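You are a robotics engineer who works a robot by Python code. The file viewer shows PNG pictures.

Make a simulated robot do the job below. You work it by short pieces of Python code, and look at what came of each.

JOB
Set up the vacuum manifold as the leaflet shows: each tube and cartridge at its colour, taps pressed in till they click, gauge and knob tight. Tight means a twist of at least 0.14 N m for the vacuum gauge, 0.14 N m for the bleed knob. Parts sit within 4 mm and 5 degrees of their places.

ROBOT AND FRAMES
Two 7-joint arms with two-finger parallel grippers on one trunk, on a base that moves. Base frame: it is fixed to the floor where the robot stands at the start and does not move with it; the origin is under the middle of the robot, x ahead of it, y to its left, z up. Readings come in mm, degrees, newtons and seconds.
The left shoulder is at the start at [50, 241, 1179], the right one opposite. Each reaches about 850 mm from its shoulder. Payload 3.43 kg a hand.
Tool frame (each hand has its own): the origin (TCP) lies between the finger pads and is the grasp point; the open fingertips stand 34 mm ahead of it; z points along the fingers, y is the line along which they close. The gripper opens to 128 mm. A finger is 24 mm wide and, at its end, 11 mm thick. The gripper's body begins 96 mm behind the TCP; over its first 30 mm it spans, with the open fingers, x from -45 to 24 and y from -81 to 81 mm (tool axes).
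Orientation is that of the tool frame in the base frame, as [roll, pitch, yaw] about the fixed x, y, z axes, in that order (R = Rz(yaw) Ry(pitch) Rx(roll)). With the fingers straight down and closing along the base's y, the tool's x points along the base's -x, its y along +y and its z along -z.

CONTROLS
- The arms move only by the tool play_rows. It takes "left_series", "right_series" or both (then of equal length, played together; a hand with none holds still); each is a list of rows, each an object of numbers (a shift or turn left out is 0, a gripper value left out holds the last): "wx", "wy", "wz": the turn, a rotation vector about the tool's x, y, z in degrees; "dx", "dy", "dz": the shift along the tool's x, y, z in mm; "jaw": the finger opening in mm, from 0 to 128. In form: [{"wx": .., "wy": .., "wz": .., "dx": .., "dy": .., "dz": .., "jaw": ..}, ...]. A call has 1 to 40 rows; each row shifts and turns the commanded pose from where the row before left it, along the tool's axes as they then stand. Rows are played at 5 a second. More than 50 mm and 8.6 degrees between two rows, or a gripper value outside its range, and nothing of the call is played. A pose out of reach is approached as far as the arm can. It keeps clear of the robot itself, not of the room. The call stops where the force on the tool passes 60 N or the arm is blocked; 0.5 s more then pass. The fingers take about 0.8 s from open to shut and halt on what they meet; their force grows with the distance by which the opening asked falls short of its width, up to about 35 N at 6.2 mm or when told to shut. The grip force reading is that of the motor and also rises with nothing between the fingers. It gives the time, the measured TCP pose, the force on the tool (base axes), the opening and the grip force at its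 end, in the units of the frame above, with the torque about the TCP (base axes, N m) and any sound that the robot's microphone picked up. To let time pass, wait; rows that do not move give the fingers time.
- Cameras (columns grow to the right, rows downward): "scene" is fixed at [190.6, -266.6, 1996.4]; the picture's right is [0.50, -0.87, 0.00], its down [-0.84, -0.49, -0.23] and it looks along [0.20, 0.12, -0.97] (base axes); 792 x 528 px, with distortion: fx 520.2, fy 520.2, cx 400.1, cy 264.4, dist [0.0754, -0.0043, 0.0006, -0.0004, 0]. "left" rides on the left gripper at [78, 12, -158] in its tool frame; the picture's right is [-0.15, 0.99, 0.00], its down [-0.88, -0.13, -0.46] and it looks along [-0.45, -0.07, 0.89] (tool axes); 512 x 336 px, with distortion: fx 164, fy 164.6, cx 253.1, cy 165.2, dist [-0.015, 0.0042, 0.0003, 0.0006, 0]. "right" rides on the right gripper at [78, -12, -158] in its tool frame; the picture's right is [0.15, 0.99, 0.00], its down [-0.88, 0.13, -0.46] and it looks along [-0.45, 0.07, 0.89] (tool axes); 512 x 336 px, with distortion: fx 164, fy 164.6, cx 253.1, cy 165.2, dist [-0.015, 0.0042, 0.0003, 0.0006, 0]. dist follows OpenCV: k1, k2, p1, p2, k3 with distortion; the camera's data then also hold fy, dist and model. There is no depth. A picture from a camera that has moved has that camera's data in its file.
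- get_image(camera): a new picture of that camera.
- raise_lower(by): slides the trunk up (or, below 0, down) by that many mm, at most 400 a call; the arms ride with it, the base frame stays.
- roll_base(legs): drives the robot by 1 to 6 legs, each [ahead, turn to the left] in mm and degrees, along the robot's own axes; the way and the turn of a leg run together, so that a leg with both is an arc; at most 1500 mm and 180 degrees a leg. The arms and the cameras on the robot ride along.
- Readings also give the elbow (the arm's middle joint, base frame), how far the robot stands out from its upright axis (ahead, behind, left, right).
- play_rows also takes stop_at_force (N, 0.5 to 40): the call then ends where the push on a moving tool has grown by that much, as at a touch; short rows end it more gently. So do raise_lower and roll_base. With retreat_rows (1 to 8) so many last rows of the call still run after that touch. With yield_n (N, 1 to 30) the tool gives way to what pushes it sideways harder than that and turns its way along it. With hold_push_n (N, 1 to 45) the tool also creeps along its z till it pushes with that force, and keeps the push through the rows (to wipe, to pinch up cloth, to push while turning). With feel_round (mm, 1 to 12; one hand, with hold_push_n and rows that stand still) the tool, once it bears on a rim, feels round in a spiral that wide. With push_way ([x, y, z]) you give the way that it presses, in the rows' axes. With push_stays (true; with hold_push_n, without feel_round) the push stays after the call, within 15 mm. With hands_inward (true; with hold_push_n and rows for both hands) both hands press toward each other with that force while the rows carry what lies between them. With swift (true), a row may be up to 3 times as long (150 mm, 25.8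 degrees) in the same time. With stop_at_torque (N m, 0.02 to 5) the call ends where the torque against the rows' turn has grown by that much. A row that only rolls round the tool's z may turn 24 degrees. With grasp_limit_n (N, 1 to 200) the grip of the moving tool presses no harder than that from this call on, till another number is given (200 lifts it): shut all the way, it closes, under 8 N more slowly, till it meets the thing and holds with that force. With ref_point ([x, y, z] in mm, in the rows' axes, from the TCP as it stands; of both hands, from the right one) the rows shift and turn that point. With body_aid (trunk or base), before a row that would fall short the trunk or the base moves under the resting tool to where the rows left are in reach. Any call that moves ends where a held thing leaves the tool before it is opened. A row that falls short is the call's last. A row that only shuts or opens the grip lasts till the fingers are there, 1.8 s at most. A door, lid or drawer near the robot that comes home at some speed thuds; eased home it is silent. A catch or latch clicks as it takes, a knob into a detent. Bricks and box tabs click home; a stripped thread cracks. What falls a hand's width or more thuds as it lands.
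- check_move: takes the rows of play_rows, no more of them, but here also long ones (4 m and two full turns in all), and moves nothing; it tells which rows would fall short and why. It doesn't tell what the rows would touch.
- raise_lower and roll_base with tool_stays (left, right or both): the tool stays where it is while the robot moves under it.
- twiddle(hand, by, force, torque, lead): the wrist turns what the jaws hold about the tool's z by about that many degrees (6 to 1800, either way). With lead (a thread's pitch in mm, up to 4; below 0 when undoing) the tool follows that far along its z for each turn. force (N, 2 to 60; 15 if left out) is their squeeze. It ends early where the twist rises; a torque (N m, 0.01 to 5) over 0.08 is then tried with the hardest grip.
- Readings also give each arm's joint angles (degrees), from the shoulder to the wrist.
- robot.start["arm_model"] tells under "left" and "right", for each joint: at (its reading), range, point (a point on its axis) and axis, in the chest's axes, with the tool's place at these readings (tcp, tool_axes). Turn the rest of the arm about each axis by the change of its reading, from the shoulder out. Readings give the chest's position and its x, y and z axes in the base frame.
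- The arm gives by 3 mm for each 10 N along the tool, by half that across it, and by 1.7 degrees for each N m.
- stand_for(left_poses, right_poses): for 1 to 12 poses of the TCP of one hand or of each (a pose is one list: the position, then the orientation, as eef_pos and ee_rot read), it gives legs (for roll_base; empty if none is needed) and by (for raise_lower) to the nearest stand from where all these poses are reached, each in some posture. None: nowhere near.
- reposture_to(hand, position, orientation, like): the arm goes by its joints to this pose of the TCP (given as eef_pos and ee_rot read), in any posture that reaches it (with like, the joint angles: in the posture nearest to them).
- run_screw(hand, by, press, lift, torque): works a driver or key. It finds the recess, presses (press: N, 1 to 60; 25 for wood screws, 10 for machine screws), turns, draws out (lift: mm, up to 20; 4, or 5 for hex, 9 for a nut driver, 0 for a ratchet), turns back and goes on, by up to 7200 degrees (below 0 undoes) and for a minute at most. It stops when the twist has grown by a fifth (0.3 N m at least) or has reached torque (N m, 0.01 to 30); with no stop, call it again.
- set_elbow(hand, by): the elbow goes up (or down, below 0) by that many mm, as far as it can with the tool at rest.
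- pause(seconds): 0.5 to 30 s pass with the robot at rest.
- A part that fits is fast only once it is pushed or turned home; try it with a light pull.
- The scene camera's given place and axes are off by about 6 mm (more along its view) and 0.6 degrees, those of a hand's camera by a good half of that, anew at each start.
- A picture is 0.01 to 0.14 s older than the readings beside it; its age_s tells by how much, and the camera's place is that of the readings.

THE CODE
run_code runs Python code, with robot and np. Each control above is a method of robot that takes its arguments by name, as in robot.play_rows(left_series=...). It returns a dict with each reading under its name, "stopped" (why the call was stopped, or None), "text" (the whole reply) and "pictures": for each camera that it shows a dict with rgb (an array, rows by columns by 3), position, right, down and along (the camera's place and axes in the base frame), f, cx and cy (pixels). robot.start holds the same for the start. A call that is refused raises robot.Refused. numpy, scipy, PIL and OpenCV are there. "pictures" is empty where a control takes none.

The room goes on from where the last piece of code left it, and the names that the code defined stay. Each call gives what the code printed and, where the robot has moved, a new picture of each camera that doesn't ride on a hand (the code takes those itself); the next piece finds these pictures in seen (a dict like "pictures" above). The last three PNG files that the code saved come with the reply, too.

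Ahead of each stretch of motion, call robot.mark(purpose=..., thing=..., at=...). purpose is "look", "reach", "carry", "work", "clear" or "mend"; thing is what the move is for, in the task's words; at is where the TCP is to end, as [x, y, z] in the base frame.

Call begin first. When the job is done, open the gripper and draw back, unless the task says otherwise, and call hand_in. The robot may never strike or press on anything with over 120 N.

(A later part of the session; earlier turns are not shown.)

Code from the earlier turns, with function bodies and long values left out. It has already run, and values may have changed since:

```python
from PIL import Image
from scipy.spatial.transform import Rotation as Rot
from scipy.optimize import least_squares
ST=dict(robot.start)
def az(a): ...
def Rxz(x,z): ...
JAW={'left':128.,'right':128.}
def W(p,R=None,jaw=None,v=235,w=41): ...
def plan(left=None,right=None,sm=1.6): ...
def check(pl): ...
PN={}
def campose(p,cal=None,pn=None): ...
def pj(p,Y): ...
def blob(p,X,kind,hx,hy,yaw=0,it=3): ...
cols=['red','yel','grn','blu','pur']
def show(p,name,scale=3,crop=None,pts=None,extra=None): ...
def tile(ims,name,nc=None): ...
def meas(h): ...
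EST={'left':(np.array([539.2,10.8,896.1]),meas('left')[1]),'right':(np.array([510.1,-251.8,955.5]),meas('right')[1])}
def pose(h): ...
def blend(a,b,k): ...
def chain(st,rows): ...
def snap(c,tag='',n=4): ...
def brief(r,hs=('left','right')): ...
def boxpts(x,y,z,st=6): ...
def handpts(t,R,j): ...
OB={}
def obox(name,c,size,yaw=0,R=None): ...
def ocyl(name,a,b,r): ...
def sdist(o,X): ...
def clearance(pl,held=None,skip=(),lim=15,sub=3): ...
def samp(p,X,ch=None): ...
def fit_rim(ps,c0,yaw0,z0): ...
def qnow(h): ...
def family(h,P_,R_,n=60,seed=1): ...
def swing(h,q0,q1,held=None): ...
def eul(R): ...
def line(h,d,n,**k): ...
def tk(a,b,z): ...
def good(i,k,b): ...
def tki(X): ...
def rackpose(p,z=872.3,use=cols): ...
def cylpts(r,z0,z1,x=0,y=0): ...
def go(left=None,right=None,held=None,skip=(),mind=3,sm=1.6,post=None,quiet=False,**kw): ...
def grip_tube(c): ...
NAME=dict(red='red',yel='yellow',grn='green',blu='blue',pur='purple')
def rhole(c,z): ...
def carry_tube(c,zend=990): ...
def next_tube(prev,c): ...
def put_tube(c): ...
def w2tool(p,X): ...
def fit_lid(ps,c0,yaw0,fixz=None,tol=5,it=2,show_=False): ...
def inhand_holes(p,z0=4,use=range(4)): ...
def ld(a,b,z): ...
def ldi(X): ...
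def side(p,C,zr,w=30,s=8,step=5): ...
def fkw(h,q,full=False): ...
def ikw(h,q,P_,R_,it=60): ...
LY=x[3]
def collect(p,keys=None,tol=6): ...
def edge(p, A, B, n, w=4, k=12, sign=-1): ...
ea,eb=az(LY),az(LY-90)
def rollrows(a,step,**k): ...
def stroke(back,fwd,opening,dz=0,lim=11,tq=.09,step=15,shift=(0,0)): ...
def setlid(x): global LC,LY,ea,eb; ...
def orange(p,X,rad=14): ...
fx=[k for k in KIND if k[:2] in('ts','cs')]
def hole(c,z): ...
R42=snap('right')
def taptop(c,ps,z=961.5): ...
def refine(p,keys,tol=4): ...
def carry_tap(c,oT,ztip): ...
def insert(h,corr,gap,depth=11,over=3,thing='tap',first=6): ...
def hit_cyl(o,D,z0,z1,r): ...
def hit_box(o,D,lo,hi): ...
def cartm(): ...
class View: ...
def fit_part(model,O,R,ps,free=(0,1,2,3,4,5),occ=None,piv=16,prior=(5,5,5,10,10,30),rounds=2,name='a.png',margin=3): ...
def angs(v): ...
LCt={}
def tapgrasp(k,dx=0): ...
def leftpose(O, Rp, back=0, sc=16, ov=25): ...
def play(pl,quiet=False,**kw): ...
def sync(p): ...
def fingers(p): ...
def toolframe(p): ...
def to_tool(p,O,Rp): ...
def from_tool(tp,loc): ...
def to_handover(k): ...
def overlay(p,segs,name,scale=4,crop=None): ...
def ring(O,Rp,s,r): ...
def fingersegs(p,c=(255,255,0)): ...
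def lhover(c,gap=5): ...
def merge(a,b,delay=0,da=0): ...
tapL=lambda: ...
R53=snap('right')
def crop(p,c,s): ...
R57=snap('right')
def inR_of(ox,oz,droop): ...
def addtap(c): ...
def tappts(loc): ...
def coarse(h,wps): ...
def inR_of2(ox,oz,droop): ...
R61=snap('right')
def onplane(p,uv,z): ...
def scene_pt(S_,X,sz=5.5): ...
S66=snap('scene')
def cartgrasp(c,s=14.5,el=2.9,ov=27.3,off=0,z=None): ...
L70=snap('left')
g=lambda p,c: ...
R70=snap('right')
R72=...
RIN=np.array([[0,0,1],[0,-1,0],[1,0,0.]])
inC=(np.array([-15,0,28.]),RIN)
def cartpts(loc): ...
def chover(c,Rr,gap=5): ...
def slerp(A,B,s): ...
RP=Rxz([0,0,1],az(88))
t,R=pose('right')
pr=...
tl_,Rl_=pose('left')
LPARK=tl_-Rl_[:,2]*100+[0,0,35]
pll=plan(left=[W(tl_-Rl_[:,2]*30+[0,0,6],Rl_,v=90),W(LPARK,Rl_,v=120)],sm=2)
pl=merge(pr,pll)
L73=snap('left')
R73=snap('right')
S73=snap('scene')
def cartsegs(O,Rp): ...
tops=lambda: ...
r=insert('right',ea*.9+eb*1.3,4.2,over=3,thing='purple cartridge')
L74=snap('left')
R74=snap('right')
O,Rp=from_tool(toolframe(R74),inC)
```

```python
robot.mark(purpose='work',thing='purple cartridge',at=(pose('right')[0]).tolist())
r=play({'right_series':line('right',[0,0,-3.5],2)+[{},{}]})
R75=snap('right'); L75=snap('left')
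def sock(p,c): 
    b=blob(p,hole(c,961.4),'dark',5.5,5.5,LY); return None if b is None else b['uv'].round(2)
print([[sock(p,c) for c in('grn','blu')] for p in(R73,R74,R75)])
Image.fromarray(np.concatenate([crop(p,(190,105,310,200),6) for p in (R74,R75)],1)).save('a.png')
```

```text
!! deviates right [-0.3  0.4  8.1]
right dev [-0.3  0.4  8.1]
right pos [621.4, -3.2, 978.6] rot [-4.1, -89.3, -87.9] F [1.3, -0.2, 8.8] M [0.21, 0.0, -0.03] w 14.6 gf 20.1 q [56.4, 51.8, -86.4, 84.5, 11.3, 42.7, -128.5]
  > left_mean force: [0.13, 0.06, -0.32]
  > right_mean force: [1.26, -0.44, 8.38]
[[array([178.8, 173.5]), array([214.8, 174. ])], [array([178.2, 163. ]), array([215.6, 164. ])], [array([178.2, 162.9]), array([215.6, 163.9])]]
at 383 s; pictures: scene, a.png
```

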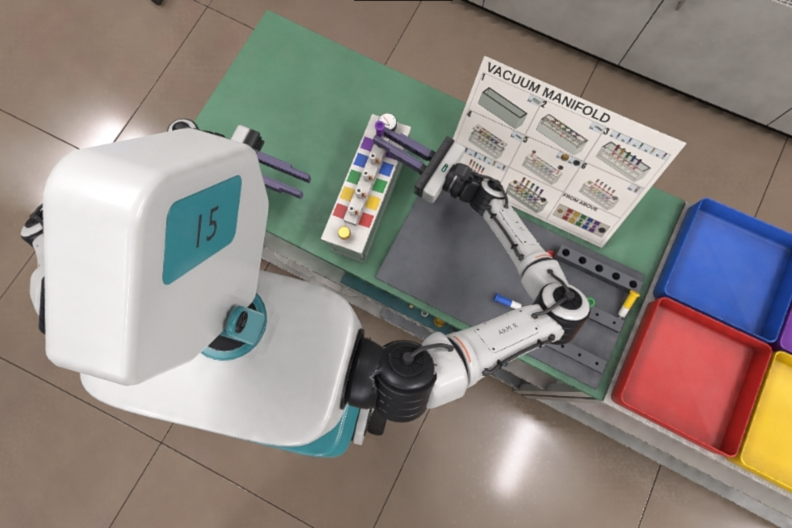

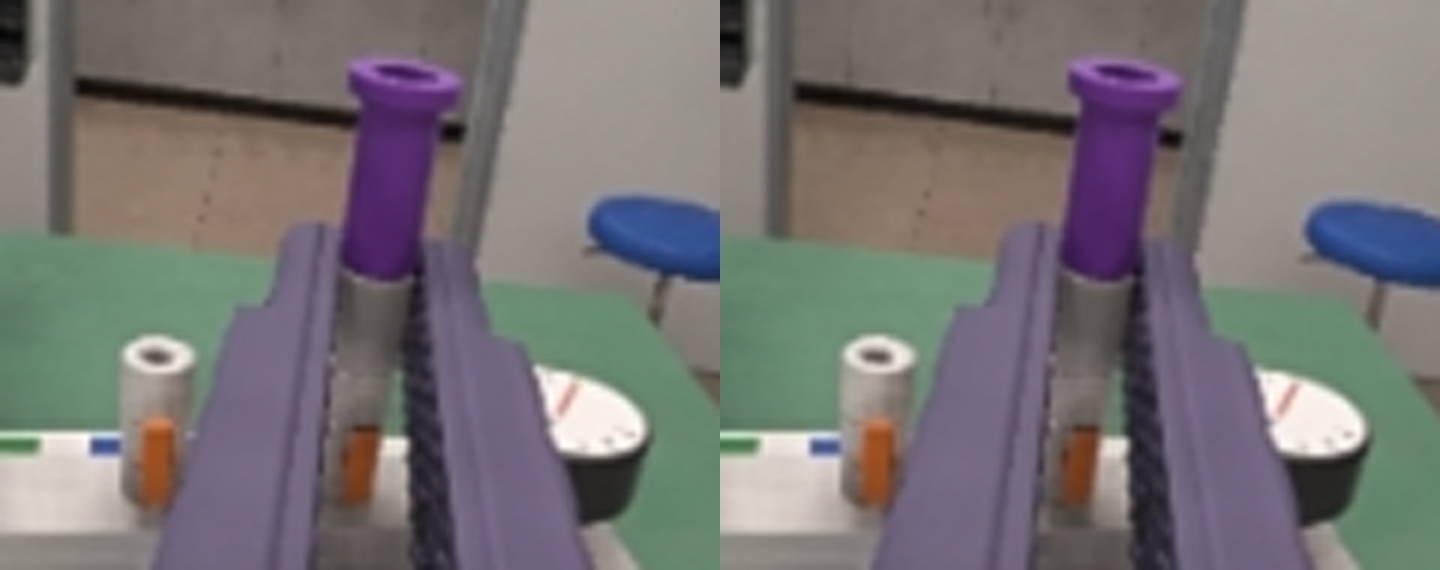

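```python
def refine_tops(p,cs,z=961.4):
    ob=[(c,sock(p,c)) for c in cs]; ob=[(c,u) for c,u in ob if u is not None]
    X=np.array([hole(c,z) for c,u in ob]); uv=np.array([u for c,u in ob])
    def f(x):
        o,R=campose(p,None,x); return np.r_[((pj(p,(X-o)@R)-uv)/.12).ravel(),x/np.r_[[.7]*3,[.08]*3]]
    PN[p['id']]=least_squares(f,np.zeros(6),loss='soft_l1',f_scale=3).x; return len(ob),PN[p['id']].round(2)
setlid([539.9+0.1,9.8+0.6,929.45,189.85])
for p in (R73,R74,R75):
    print(refine_tops(p,['yel','grn','blu'])); O,Rp=from_tool(toolframe(p),inC); print(ldi(O))
O,Rp=from_tool(toolframe(R75),inC)
tile([side(R75,hole('pur',0),(935,1030),18,9,5),side(L75,hole('pur',0),(935,1030),18,9,5),side(R73,hole('pur',0),(935,1030),18,9,5),side(L73,hole('pur',0),(935,1030),18,9,5)],'a.png',4)
```

```text
(3, array([-0.1,  0. ,  0.7, -0. ,  0.1, -0. ]))
[-84.8  -1.5 977.2]
(3, array([ 0.4, -0.8, -0.2, -0. ,  0.1, -0. ]))
[-84.2  -0.5 962.8]
(3, array([ 0. , -0.7,  0.4, -0. ,  0.1, -0. ]))
[-84.2  -1.  963.1]
at 383 s; pictures: a.png
```

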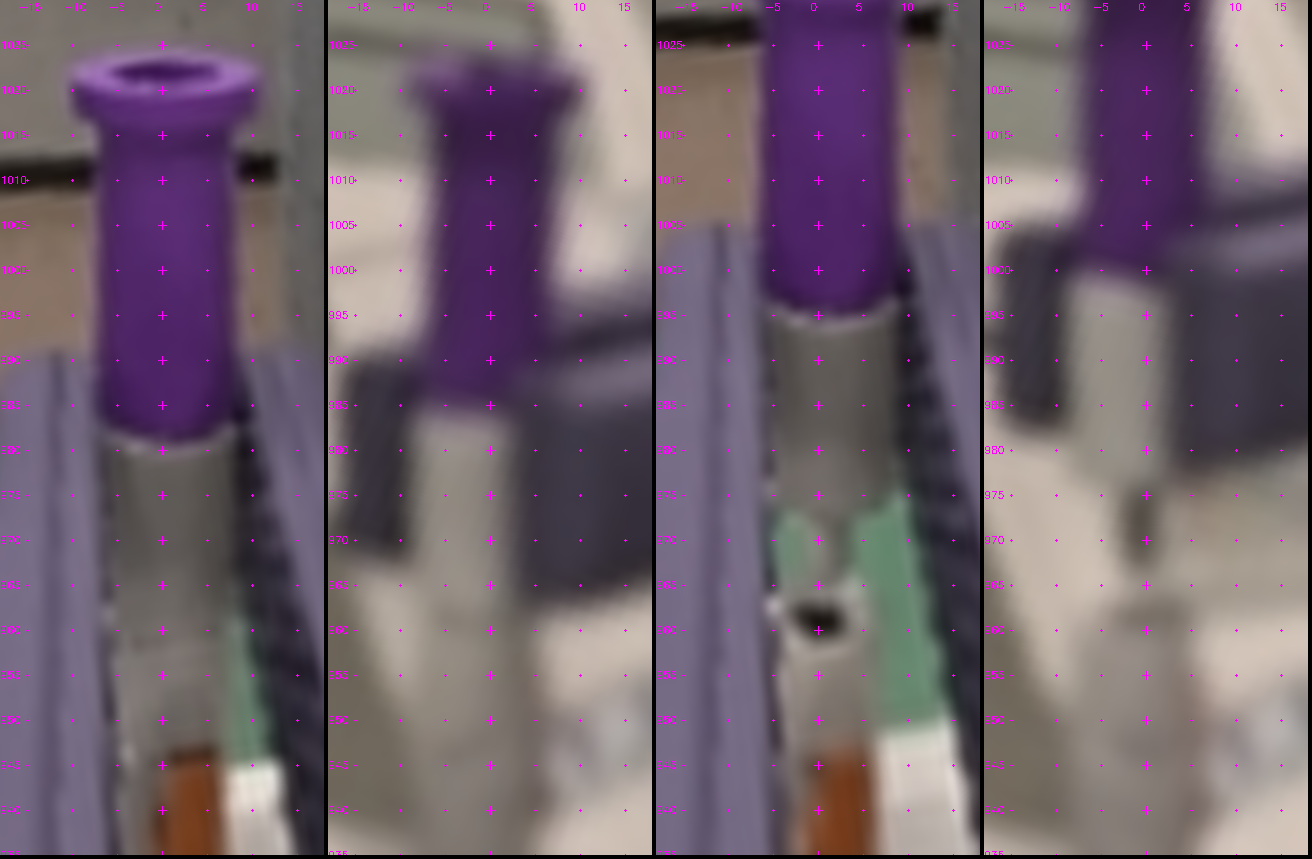

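```python
EST['right']=(np.array([621.6,-3.5,970.5]),EST['right'][1])
r=play({'right_series':line('right',[0,0,10.5],3)+[{},{}]})
R76=snap('right'); L76=snap('left')
print([[sock(p,c) for c in('grn','blu')] for p in(R75,R76)])
print(refine_tops(R76,['yel','grn','blu']))
tile([side(R75,hole('pur',0),(935,1030),18,9,5),side(R76,hole('pur',0),(935,1030),18,9,5),side(L75,hole('pur',0),(935,1030),18,9,5),side(L76,hole('pur',0),(935,1030),18,9,5)],'a.png',4)
```

```text
right dev [-0.9 -0.2  2. ]
right pos [620.7, -3.7, 983.0] rot [-114.6, -89.7, 22.8] F [1.3, 1.3, -1.0] M [0.0, -0.04, -0.05] w 14.6 gf 20.3 q [57.3, 52.8, -86.7, 86.0, 10.6, 41.4, -127.1]
  > left_mean force: [-0.44, 0.08, 0.03]
  > right_mean force: [0.95, 0.26, -0.03]
[[array([178.2, 162.9]), array([215.7, 163.9])], [array([178.9, 166.4]), array([215.9, 167.3])]]
(3, array([ 0.3,  0.3, -0.2,  0. , -0. , -0. ]))
at 384 s; pictures: scene, a.png
```

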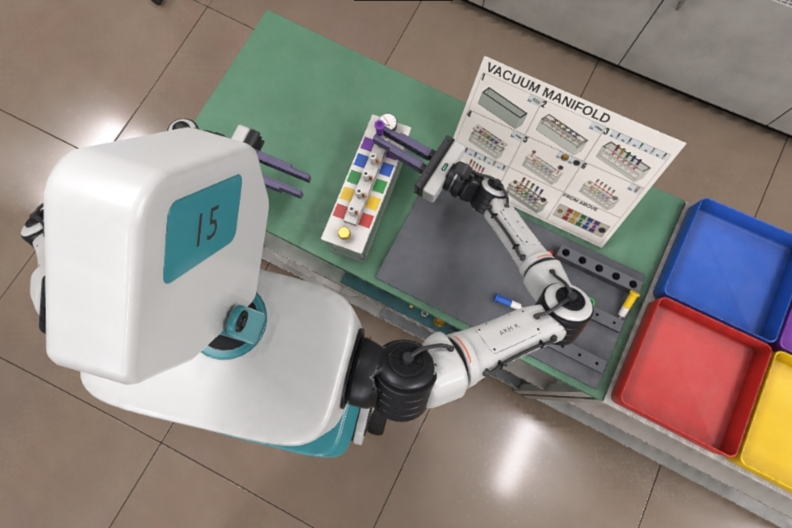

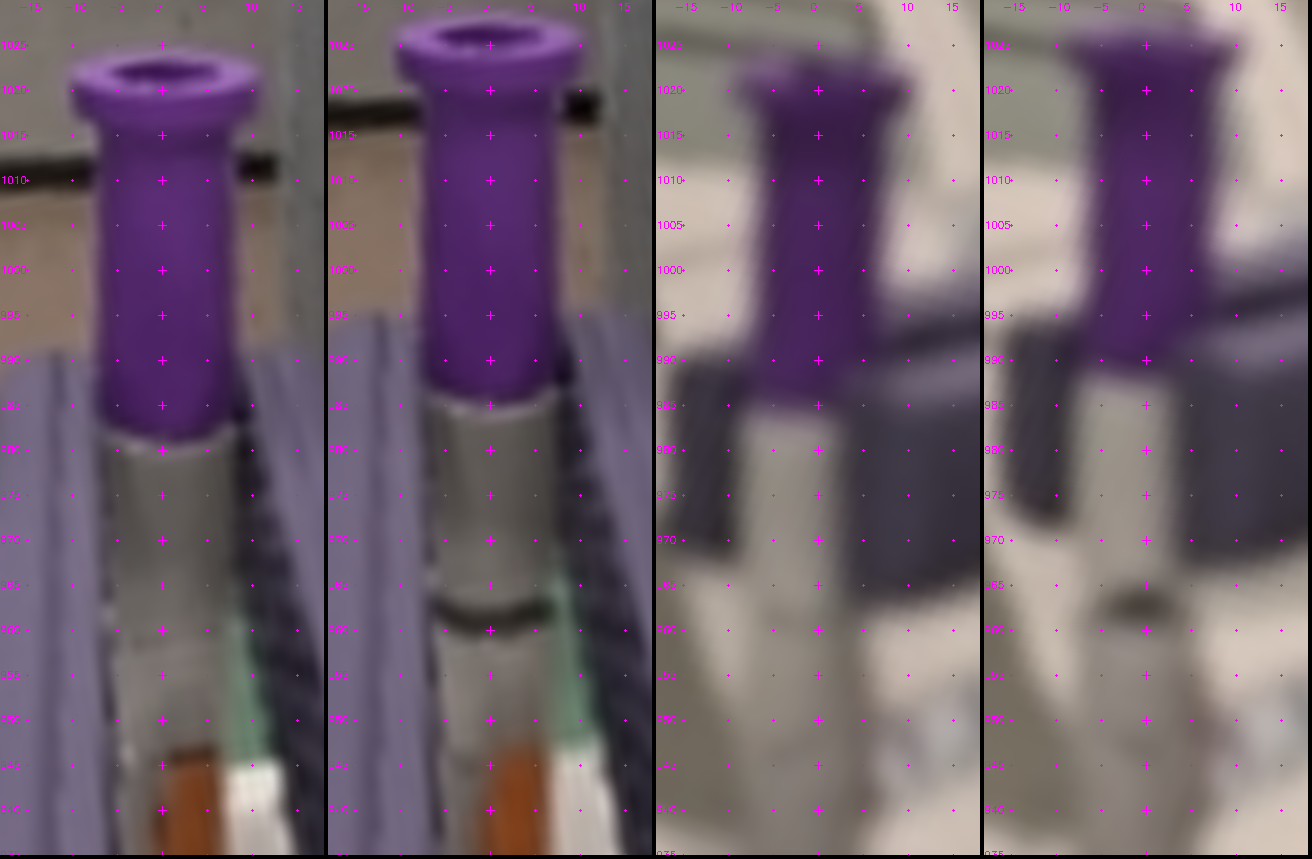

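```python
robot.mark(purpose='work',thing='purple cartridge',at=(pose('right')[0]-[0,0,4]).tolist())
sync(R76); z0=pose('right')[0][2]; print(z0)
rows=line('right',[0,0,8.5],2)+[{}]+line('right',[0,0,-12],4)
r=play({'right_series':rows},stop_at_force=6)
if not r['stopped']:
    r=play({'right_series':line('right',[0,0,-18],6)+[{},{}]})
R77=snap('right'); L77=snap('left')
print([[sock(p,c) for c in('grn','blu')] for p in(R75,R77)])
Image.fromarray(np.concatenate([crop(p,(190,105,310,200),6) for p in (R75,R77)],1)).save('a.png')
show(S66,'b.png',5,(440,120,640,250))
```

```text
981.9549329184407
right dev [-0.3 -1.1 -1.8]
right pos [621.5, -4.6, 976.7] rot [-89.0, -89.8, -2.8] F [-0.6, -0.2, -0.2] M [0.01, 0.01, -0.04] w 14.6 gf 20.6 q [57.4, 52.2, -87.7, 85.0, 11.7, 42.1, -128.4]
!! deviates right [-0.2  1.2 15.5]
right dev [-0.2  1.2 15.5]
right pos [621.5, -2.6, 975.4] rot [5.1, -87.7, -96.8] F [0.2, -1.9, 22.4] M [0.57, 0.02, 0.07] w 14.6 gf 20.4 q [55.4, 50.6, -86.2, 82.3, 12.4, 44.9, -130.2]
  > left_mean force: [0.23, -0.14, 0.25]
  > right_mean force: [-0.98, -1.98, 23.27]
[[array([178.2, 162.9]), array([215.7, 163.9])], [array([178.2, 161.7]), array([216. , 163.2])]]
at 387 s; pictures: scene, a.png, b.png
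```

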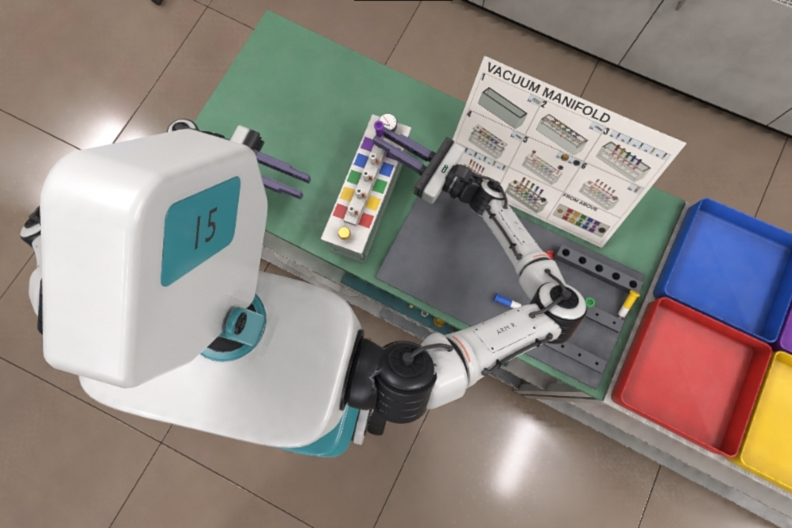

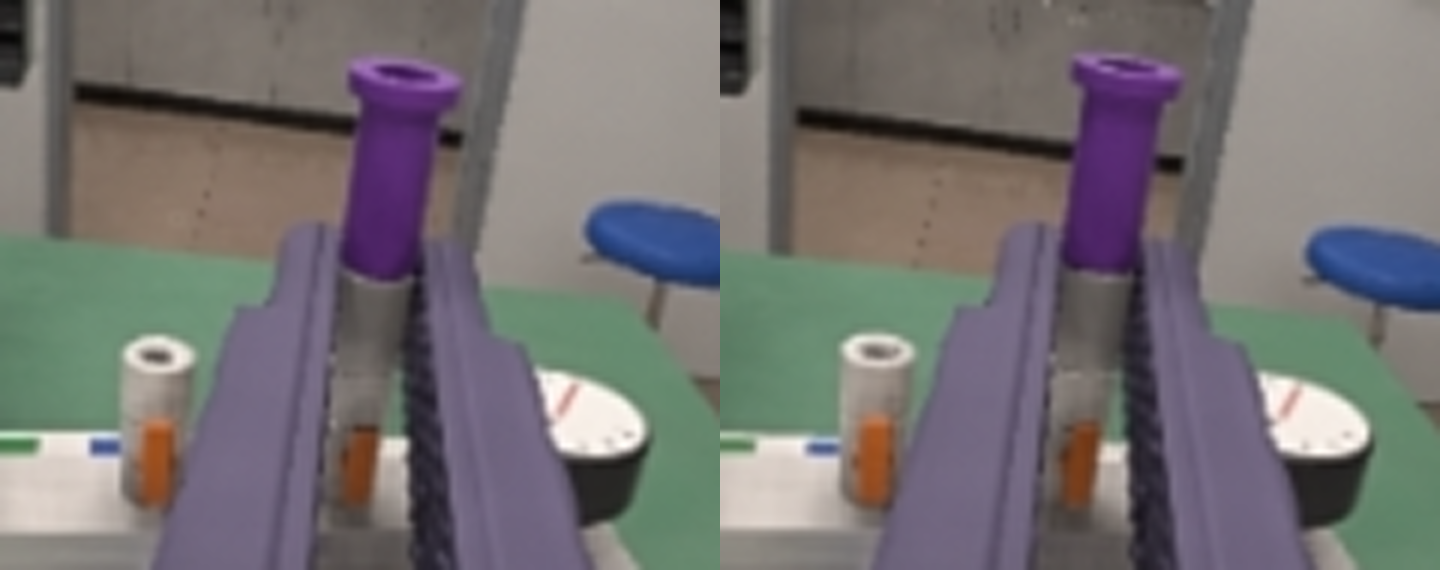

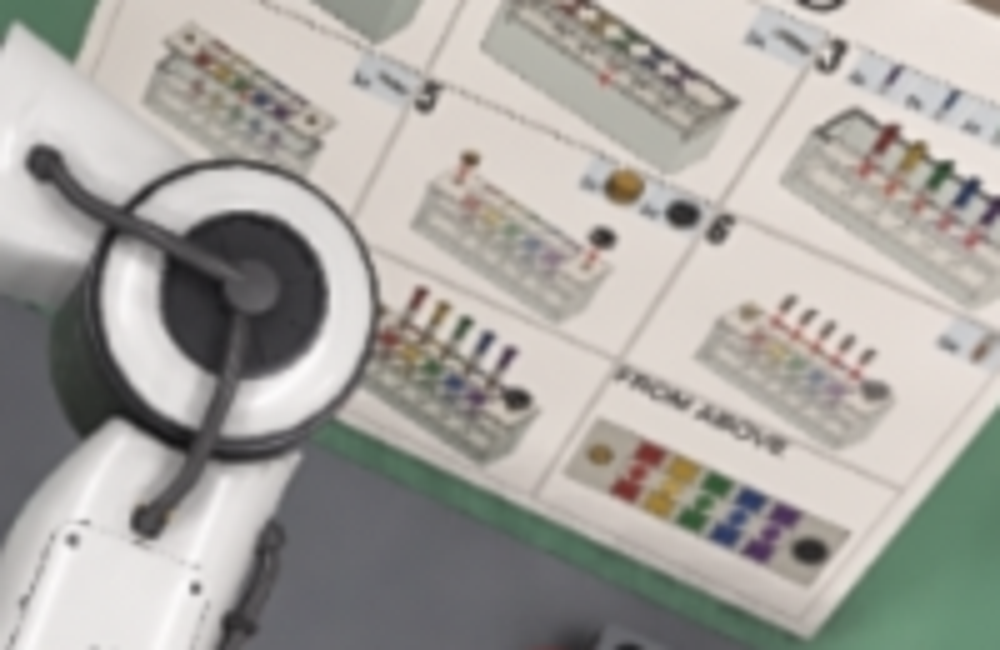

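```python
EST['right']=(np.array([621.6,-3.8,960.0]),RP)
r=play({'right_series':line('right',[0,0,18],4)+[{},{}]})
R78=snap('right'); L78=snap('left')
print([[sock(p,c) for c in('grn','blu')] for p in(R77,R78)])
print(refine_tops(R78,['yel','grn','blu']))
tile([side(R77,hole('pur',0),(935,1030),18,9,5),side(R78,hole('pur',0),(935,1030),18,9,5),side(L77,hole('pur',0),(935,1030),18,9,5),side(L78,hole('pur',0),(935,1030),18,9,5)],'a.png',4)
```

```text
right dev [-0.1  1.2 -0.2]
right pos [621.5, -2.6, 977.8] rot [-112.8, -89.7, 20.8] F [0.0, 1.2, 0.5] M [0.01, -0.01, 0.01] w 14.6 gf 19.6 q [57.1, 52.1, -87.1, 84.9, 10.9, 42.0, -127.7]
  > left_mean force: [-0.14, -0.37, 0.6]
  > right_mean force: [0.71, 1.06, -0.31]
[[array([178.2, 161.7]), array([216. , 163.2])], [array([177.5, 163.6]), array([215. , 164.5])]]
(3, array([ 1.1, -0.2,  0.5, -0. ,  0. , -0. ]))
at 389 s; pictures: scene, a.png
```

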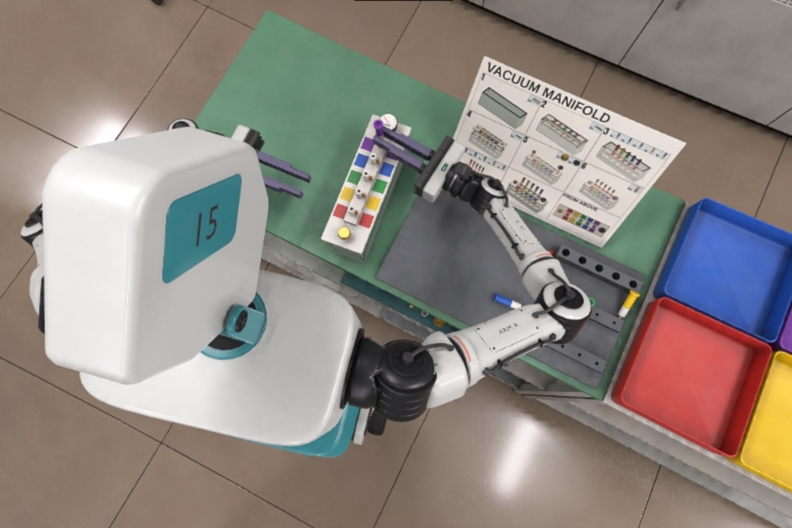

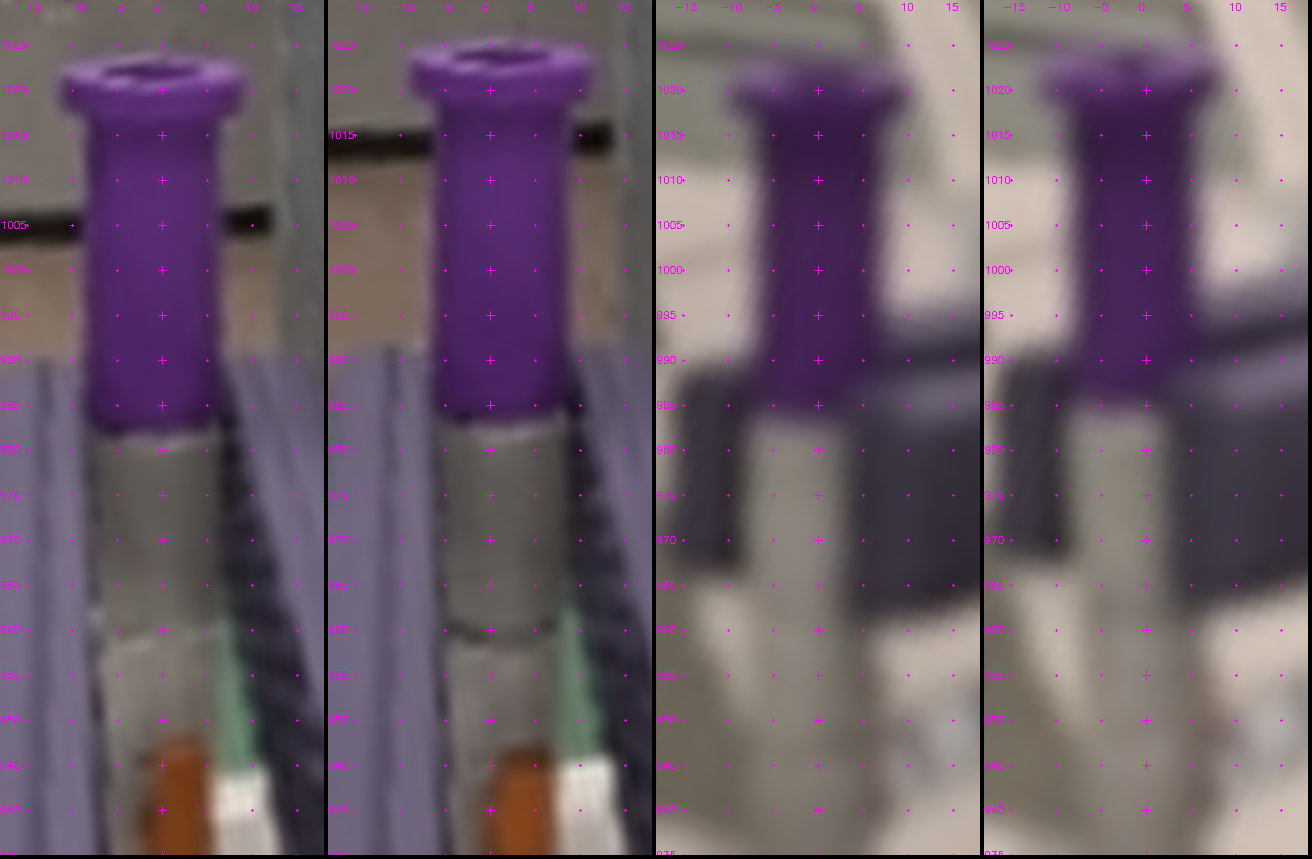

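```python
CM=[('cyl',0,21,7.5,0),('cyl',-11,0,2.6,0),('cyl',21,57,7.5,2),('cyl',57,60,10.3,2)]
out=[]
for c,ps_ in (('blu',[R53,R57,R61,S66]),('red',[R70,R72,S66,R42])):
    O,Rp=LCt[c]; Rp=Rxz([0,0,1],az(angs(Rp[:,2])[0])*np.cos(.05)+[0,0,np.sin(.05)]); O=np.r_[O[:2],816]
    O,Rp,sd=fit_part(CM,O,Rp,ps_,free=(0,1,2,3,4),name=None); out+=fit_part.pics; print(c,O-11*Rp[:,2],O,O+60*Rp[:,2],angs(Rp[:,2]),sd); LCt[c]=(O,Rp)
tile(out,'a.png',4)
O=np.array([586,-622.5,816.5]); Rp=Rxz([0,0,1],az(-3)*np.cos(.43)+[0,0,np.sin(.43)])
O,Rp,sd=fit_part(CM,O,Rp,[R70,R72,S66,L70],free=(0,1,2,3,4),name='b.png'); print('yel',O-11*Rp[:,2],O,O+60*Rp[:,2],angs(Rp[:,2]),sd); LCy=(O,Rp)
```

```text
blu [ 484.9 -430.   817. ] [ 483.4 -419.1  817.2] [ 475.5 -359.6  818.1] (97.6, 0.9) [0.  0.  0.  0.  0.1]
red [ 570.1 -452.6  817.4] [ 579.6 -447.2  817.6] [ 631.9 -417.8  818.9] (29.3, 1.2) [0. 0. 0. 0. 0.]
yel [ 571.5 -623.5  810.4] [ 581.1 -622.9  815.7] [ 633.7 -619.4  844.4] (3.8, 28.7) [0.1 0.  0.  0.1 0.2]
at 389 s; pictures: b.png
```

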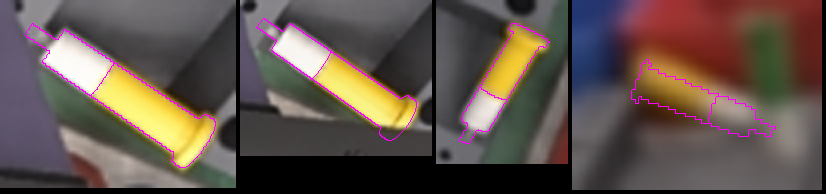

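```python
LCt['yel']=LCy
def addcart(c): OB['C'+c]=('cyl',hole(c,961.5),hole(c,1018),7.5); OB['F'+c]=('cyl',hole(c,1018),hole(c,1022),10.5)
def lying(c):
    O,Rp=LCt[c]; OB['c'+c]=('cyl',O-11*Rp[:,2],O+57*Rp[:,2],7.5); OB['f'+c]=('cyl',O+57*Rp[:,2],O+60*Rp[:,2],10.5)
for c in('blu','red','yel'): lying(c)
addcart('pur')
def leave_to(Pg,Rg,jaw=26,lower=1.2,hov=26,via=None,mid=.55):
    # rows: set down, open, back off, and on to a hover over the next grasp
    t,R=pose('right'); t2=t-[0,0,lower]; keep=EST['right']; head=line('right',[0,0,-lower],1)+[dict(jaw=25),{},{}]
    EST['right']=(t2,R); j=JAW['right']; JAW['right']=25
    back=-R[:,2]*[1,1,0]; back/=np.linalg.norm(back)
    Hv=Pg-Rg[:,2]*hov
    wp=[W(t2+back*42+[0,0,6],R,v=110),W((t2+Hv)/2*[1,1,0]+[0,0,1000] if via is None else via,slerp(R,Rg,mid),jaw=jaw,v=215),W(Hv-Rg[:,2]*35,Rg,v=200),W(Hv,Rg,v=100)]
    pl=plan(right=wp,sm=1.8); o=clearance(pl); c=check(pl)
    EST['right']=keep; JAW['right']=j
    pl['right_series']=head+pl['right_series']; pl['left_series']=[{}]*len(pl['right_series'])
    return pl,o,c
PgC,RgC=cartgrasp('blu',s=15.5,z=816.8); print(PgC)
pl,o,c=leave_to(PgC,RgC)
assert 'every row' in c['text'] and min(v[0] for v in o.values())>1.5
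robot.mark(purpose='reach',thing='blue cartridge',at=PgC.tolist())
r=play(pl)
R79=snap('right'); L79=snap('left'); S79=snap('scene'); print(refine(R79,fx))
O,Rp,sd=fit_part(CM,*LCt['blu'],[R79,R53,R57],free=(0,1,2,3,4),name='c.png'); print('blu',O,angs(Rp[:,2]),sd); LCn=(O,Rp)
overlay(L79,tops()[:4]+[(ring(hole('pur',1021.5),np.eye(3),0,10.5),(255,0,0))],'b.png',8,(130,90,290,190)); overlay(S79,tops()[:4]+[(ring(hole('pur',1021.5),np.eye(3),0,10.5),(255,0,0))],'a.png',9,(325,105,425,225))
```

```text
[ 481.6 -405.1  844.1]
clear: {('right', 'gauge'): (15.0, 1), ('right', 'Tpur'): (5.9, 1), ('right', 'Tblu'): (11.4, 1), ('right', 'Cpur'): (4.9, 1), ('right', 'cblu'): (14.9, 18)}
check: 18 rows; every row is in reach
right dev [ 0.1  0.3 -0. ]
left dev [ 0.7 -0.7  0.3]
right pos [481.9, -406.1, 870.0] rot [-179.8, -3.2, 97.8] F [-0.1, 0.4, 0.0] M [-0.01, -0.01, -0.03] w 25.6 gf 0.0 q [86.9, 100.6, -110.8, 120.2, -98.9, 67.9, -60.9]
left pos [441.5, 129.3, 981.7] rot [88.1, -89.9, 8.6] F [0.7, 0.5, 0.2] M [0.01, 0.03, 0.01] w 26.3 gf 0.0 q [26.9, 44.9, -44.3, 92.2, -37.5, 68.0, -95.5]
0
blu [ 483.4 -419.2  817.4] (97.6, 0.8) [0.  0.  0.  0.  0.1]
at 394 s; pictures: scene, c.png, b.png, a.png
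```

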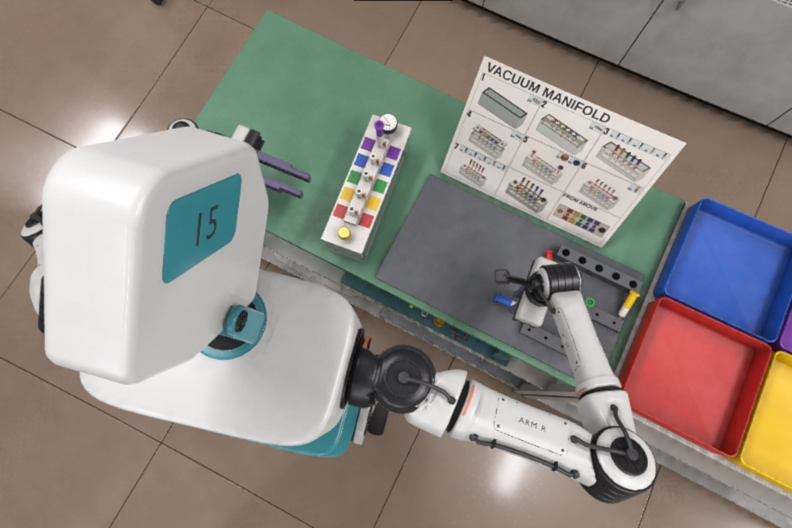

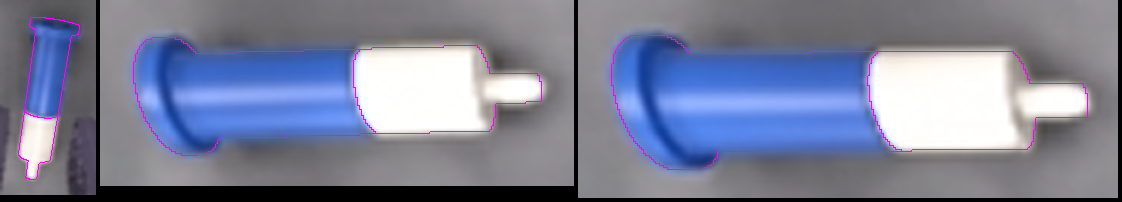

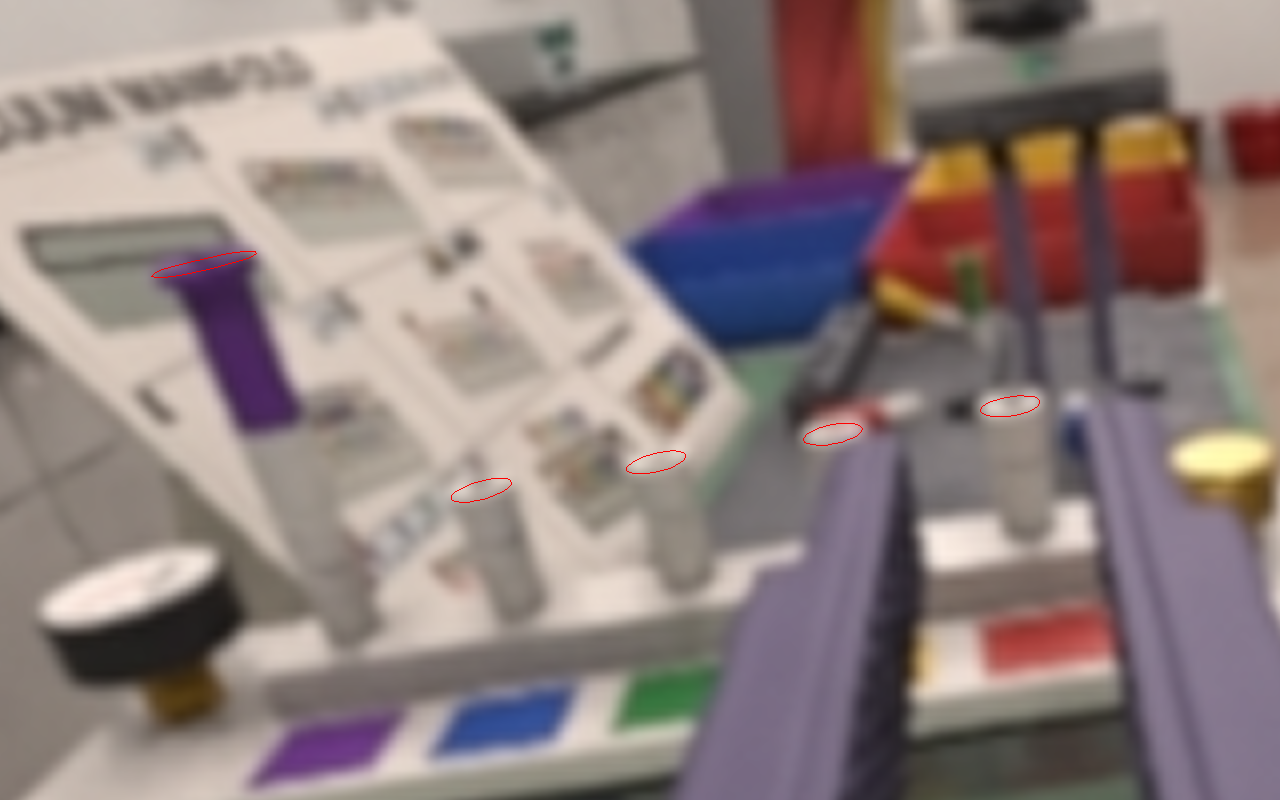

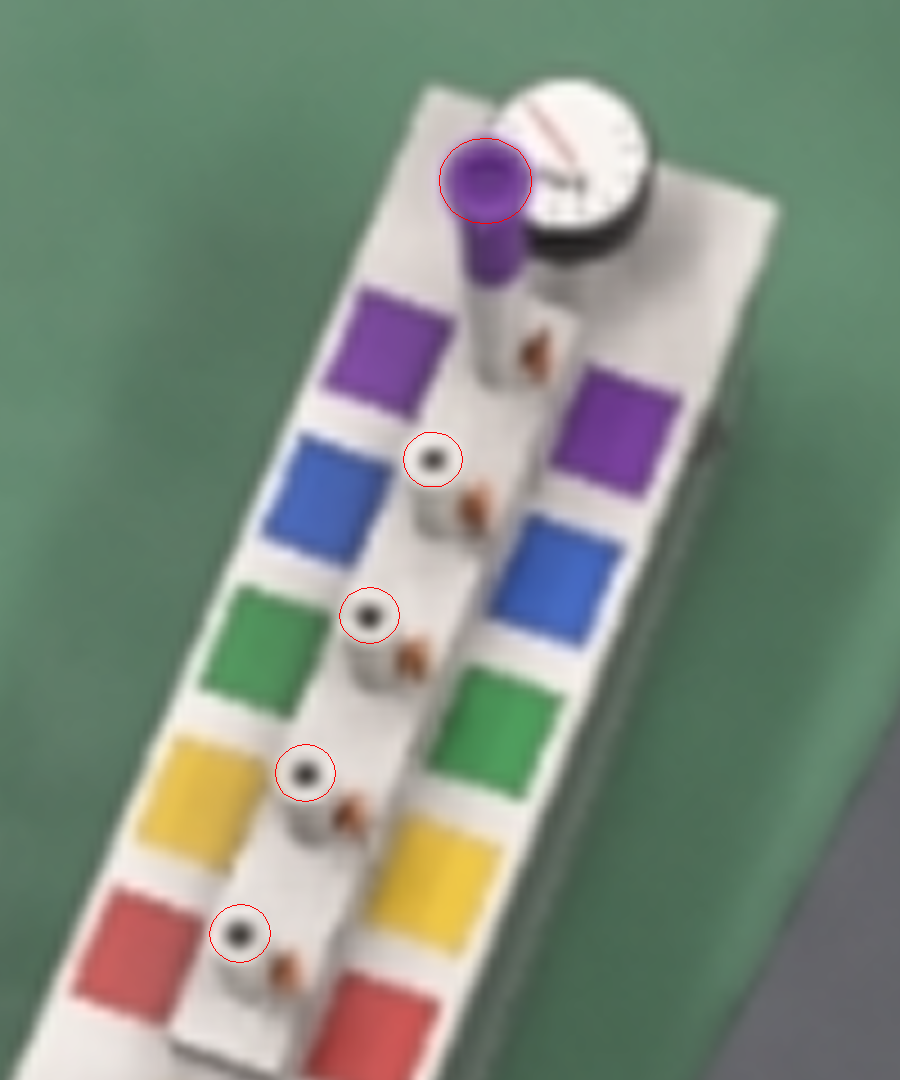

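```python
LCt['blu']=LCn
def pick(c,Pg,Rg,n=3):
    robot.mark(purpose='reach',thing=NAME.get(c,c)+' cartridge',at=Pg.tolist())
    t,R=pose('right')
    pr=plan(right=[W(Pg-Rg[:,2]*14,Rg,v=25),W(Pg,Rg,v=25)],sm=.8); pr['left_series']=[{}]*len(pr['right_series'])
    clearance({'right_series':pr['right_series']},skip=('c'+c,))
    r=play(pr,stop_at_force=6,quiet=True); brief(r,['right'])
    if r['stopped']: raise RuntimeError('touched')
    p=snap('right'); refine(p,fx); loc=to_tool(p,*LCt[c]); print('in tool',loc[0],loc[1][:,2].round(3))
    r=play({'right_series':[dict(jaw=0)]},grasp_limit_n=25,quiet=True); print('w',r['right_width'],r['right_gripper_force'],r['right_force'])
    return p,loc
def carry_cart(c,RP,lift=(0,0,30),via=None,mid=.5):
    OB.pop('c'+c,None); OB.pop('f'+c,None); t,R=pose('right'); H=chover(c,RP,40)
    v1=(t+H)/2*[1,1,0]+[0,0,1030] if via is None else via
    pl=plan(right=[W(t+lift,R,v=85),W(v1,slerp(R,RP,mid),v=215),W(H,RP,v=190),W(chover(c,RP),RP,v=70)],sm=2)
    o=clearance(pl,held={'right':cartpts(inC)}); ck=check(pl)
    assert 'every row' in ck['text'] and min(v[0] for k,v in o.items() if v[1]>1)>2.5
    pl['left_series']=[{}]*len(pl['right_series'])
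    robot.mark(purpose='carry',thing=NAME.get(c,c)+' cartridge',at=chover(c,RP).tolist())
    return play(pl)
def look_cart(c,cs):
    L=snap('left'); R=snap('right'); S=snap('scene'); print(refine_tops(R,cs))
    O,Rp=from_tool(toolframe(R),inC); print('tip',ldi(O-11*Rp[:,2]),angs(Rp[:,2]),'top',ldi(O+60*Rp[:,2]))
    print([scene_pt(S,hole(k,961.4)) for k in cs if k!=c])
    sg=[(ring(O,Rp,0,7.5),(0,255,0)),(ring(O,Rp,60,10.3),(0,255,0)),(ring(O,Rp,-11,2),(0,255,0))]+tops()[:cols.index(c)+1]
    overlay(R,sg,'a.png',6,(160,95,330,215)); overlay(L,sg,'b.png',8,(140,90,290,190)); overlay(S,sg,'c.png',9,(325,105,425,225))
    return L,R,S
print(NAME)
PgC,RgC=cartgrasp('blu',s=15.5,z=817.0,el=2.5)
R80,loc=pick('blu',PgC,RgC)
assert 13.5<ST['right_width']<15.5
inC=(np.array([loc[0][0],0,loc[0][2]+.4]),RIN)
r=carry_cart('blu',RP)
L81,R81,S81=look_cart('blu',['yel','grn','blu'])
```

```text
{'red': 'red', 'yel': 'yellow', 'grn': 'green', 'blu': 'blue', 'pur': 'purple'}
clear: {('right', 'mat'): (1.3, 6), ('right', 'table'): (9.8, 6)}
right pos [480.2, -405.2, 844.9] rot [-179.9, -2.7, 97.6] F [-0.8, 0.7, -1.5] M [-0.02, 0.0, -0.03] w 25.6 gf 0.1 q [84.2, 98.3, -113.4, 118.7, -101.6, 62.9, -59.1]
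in tool [-15.6   0.7  26.6] [1. 0. 0.]
w 14.9 21.1 [0.5, 0.0, 0.5]
clear: {('right', 'table'): (10.5, 1), ('right', 'mat'): (2.0, 1), ('right', 'Fpur'): (12.2, 16), ('right', 'Tblu'): (4.9, 18)}
check: 18 rows; every row is in reach
right dev [-0.1 -0.7 -1.4]
left dev [ 0.2 -0.3  0. ]
right pos [580.3, -10.1, 991.6] rot [-55.9, -89.9, -36.2] F [0.0, -1.0, 0.4] M [0.0, -0.04, -0.01] w 14.9 gf 20.8 q [58.1, 58.3, -90.6, 97.1, 17.0, 36.8, -134.6]
left pos [441.5, 129.4, 981.6] rot [89.7, -89.9, 7.2] F [-0.2, 0.1, 0.8] M [-0.01, -0.04, -0.03] w 26.3 gf 0.2 q [27.6, 45.4, -45.5, 92.2, -36.6, 67.6, -96.1]
(3, array([ 0.4,  0.9, -0.1,  0. , -0. ,  0. ]))
tip [-42.6   0.7 965.4] (-84.8, 89.9) top [ -42.6    0.6 1036.4]
[array([ 42.4,  -0.3, 961.4]), array([  0.4,  -0.1, 961.4])]
at 401 s; pictures: scene, a.png, b.png, c.png
```

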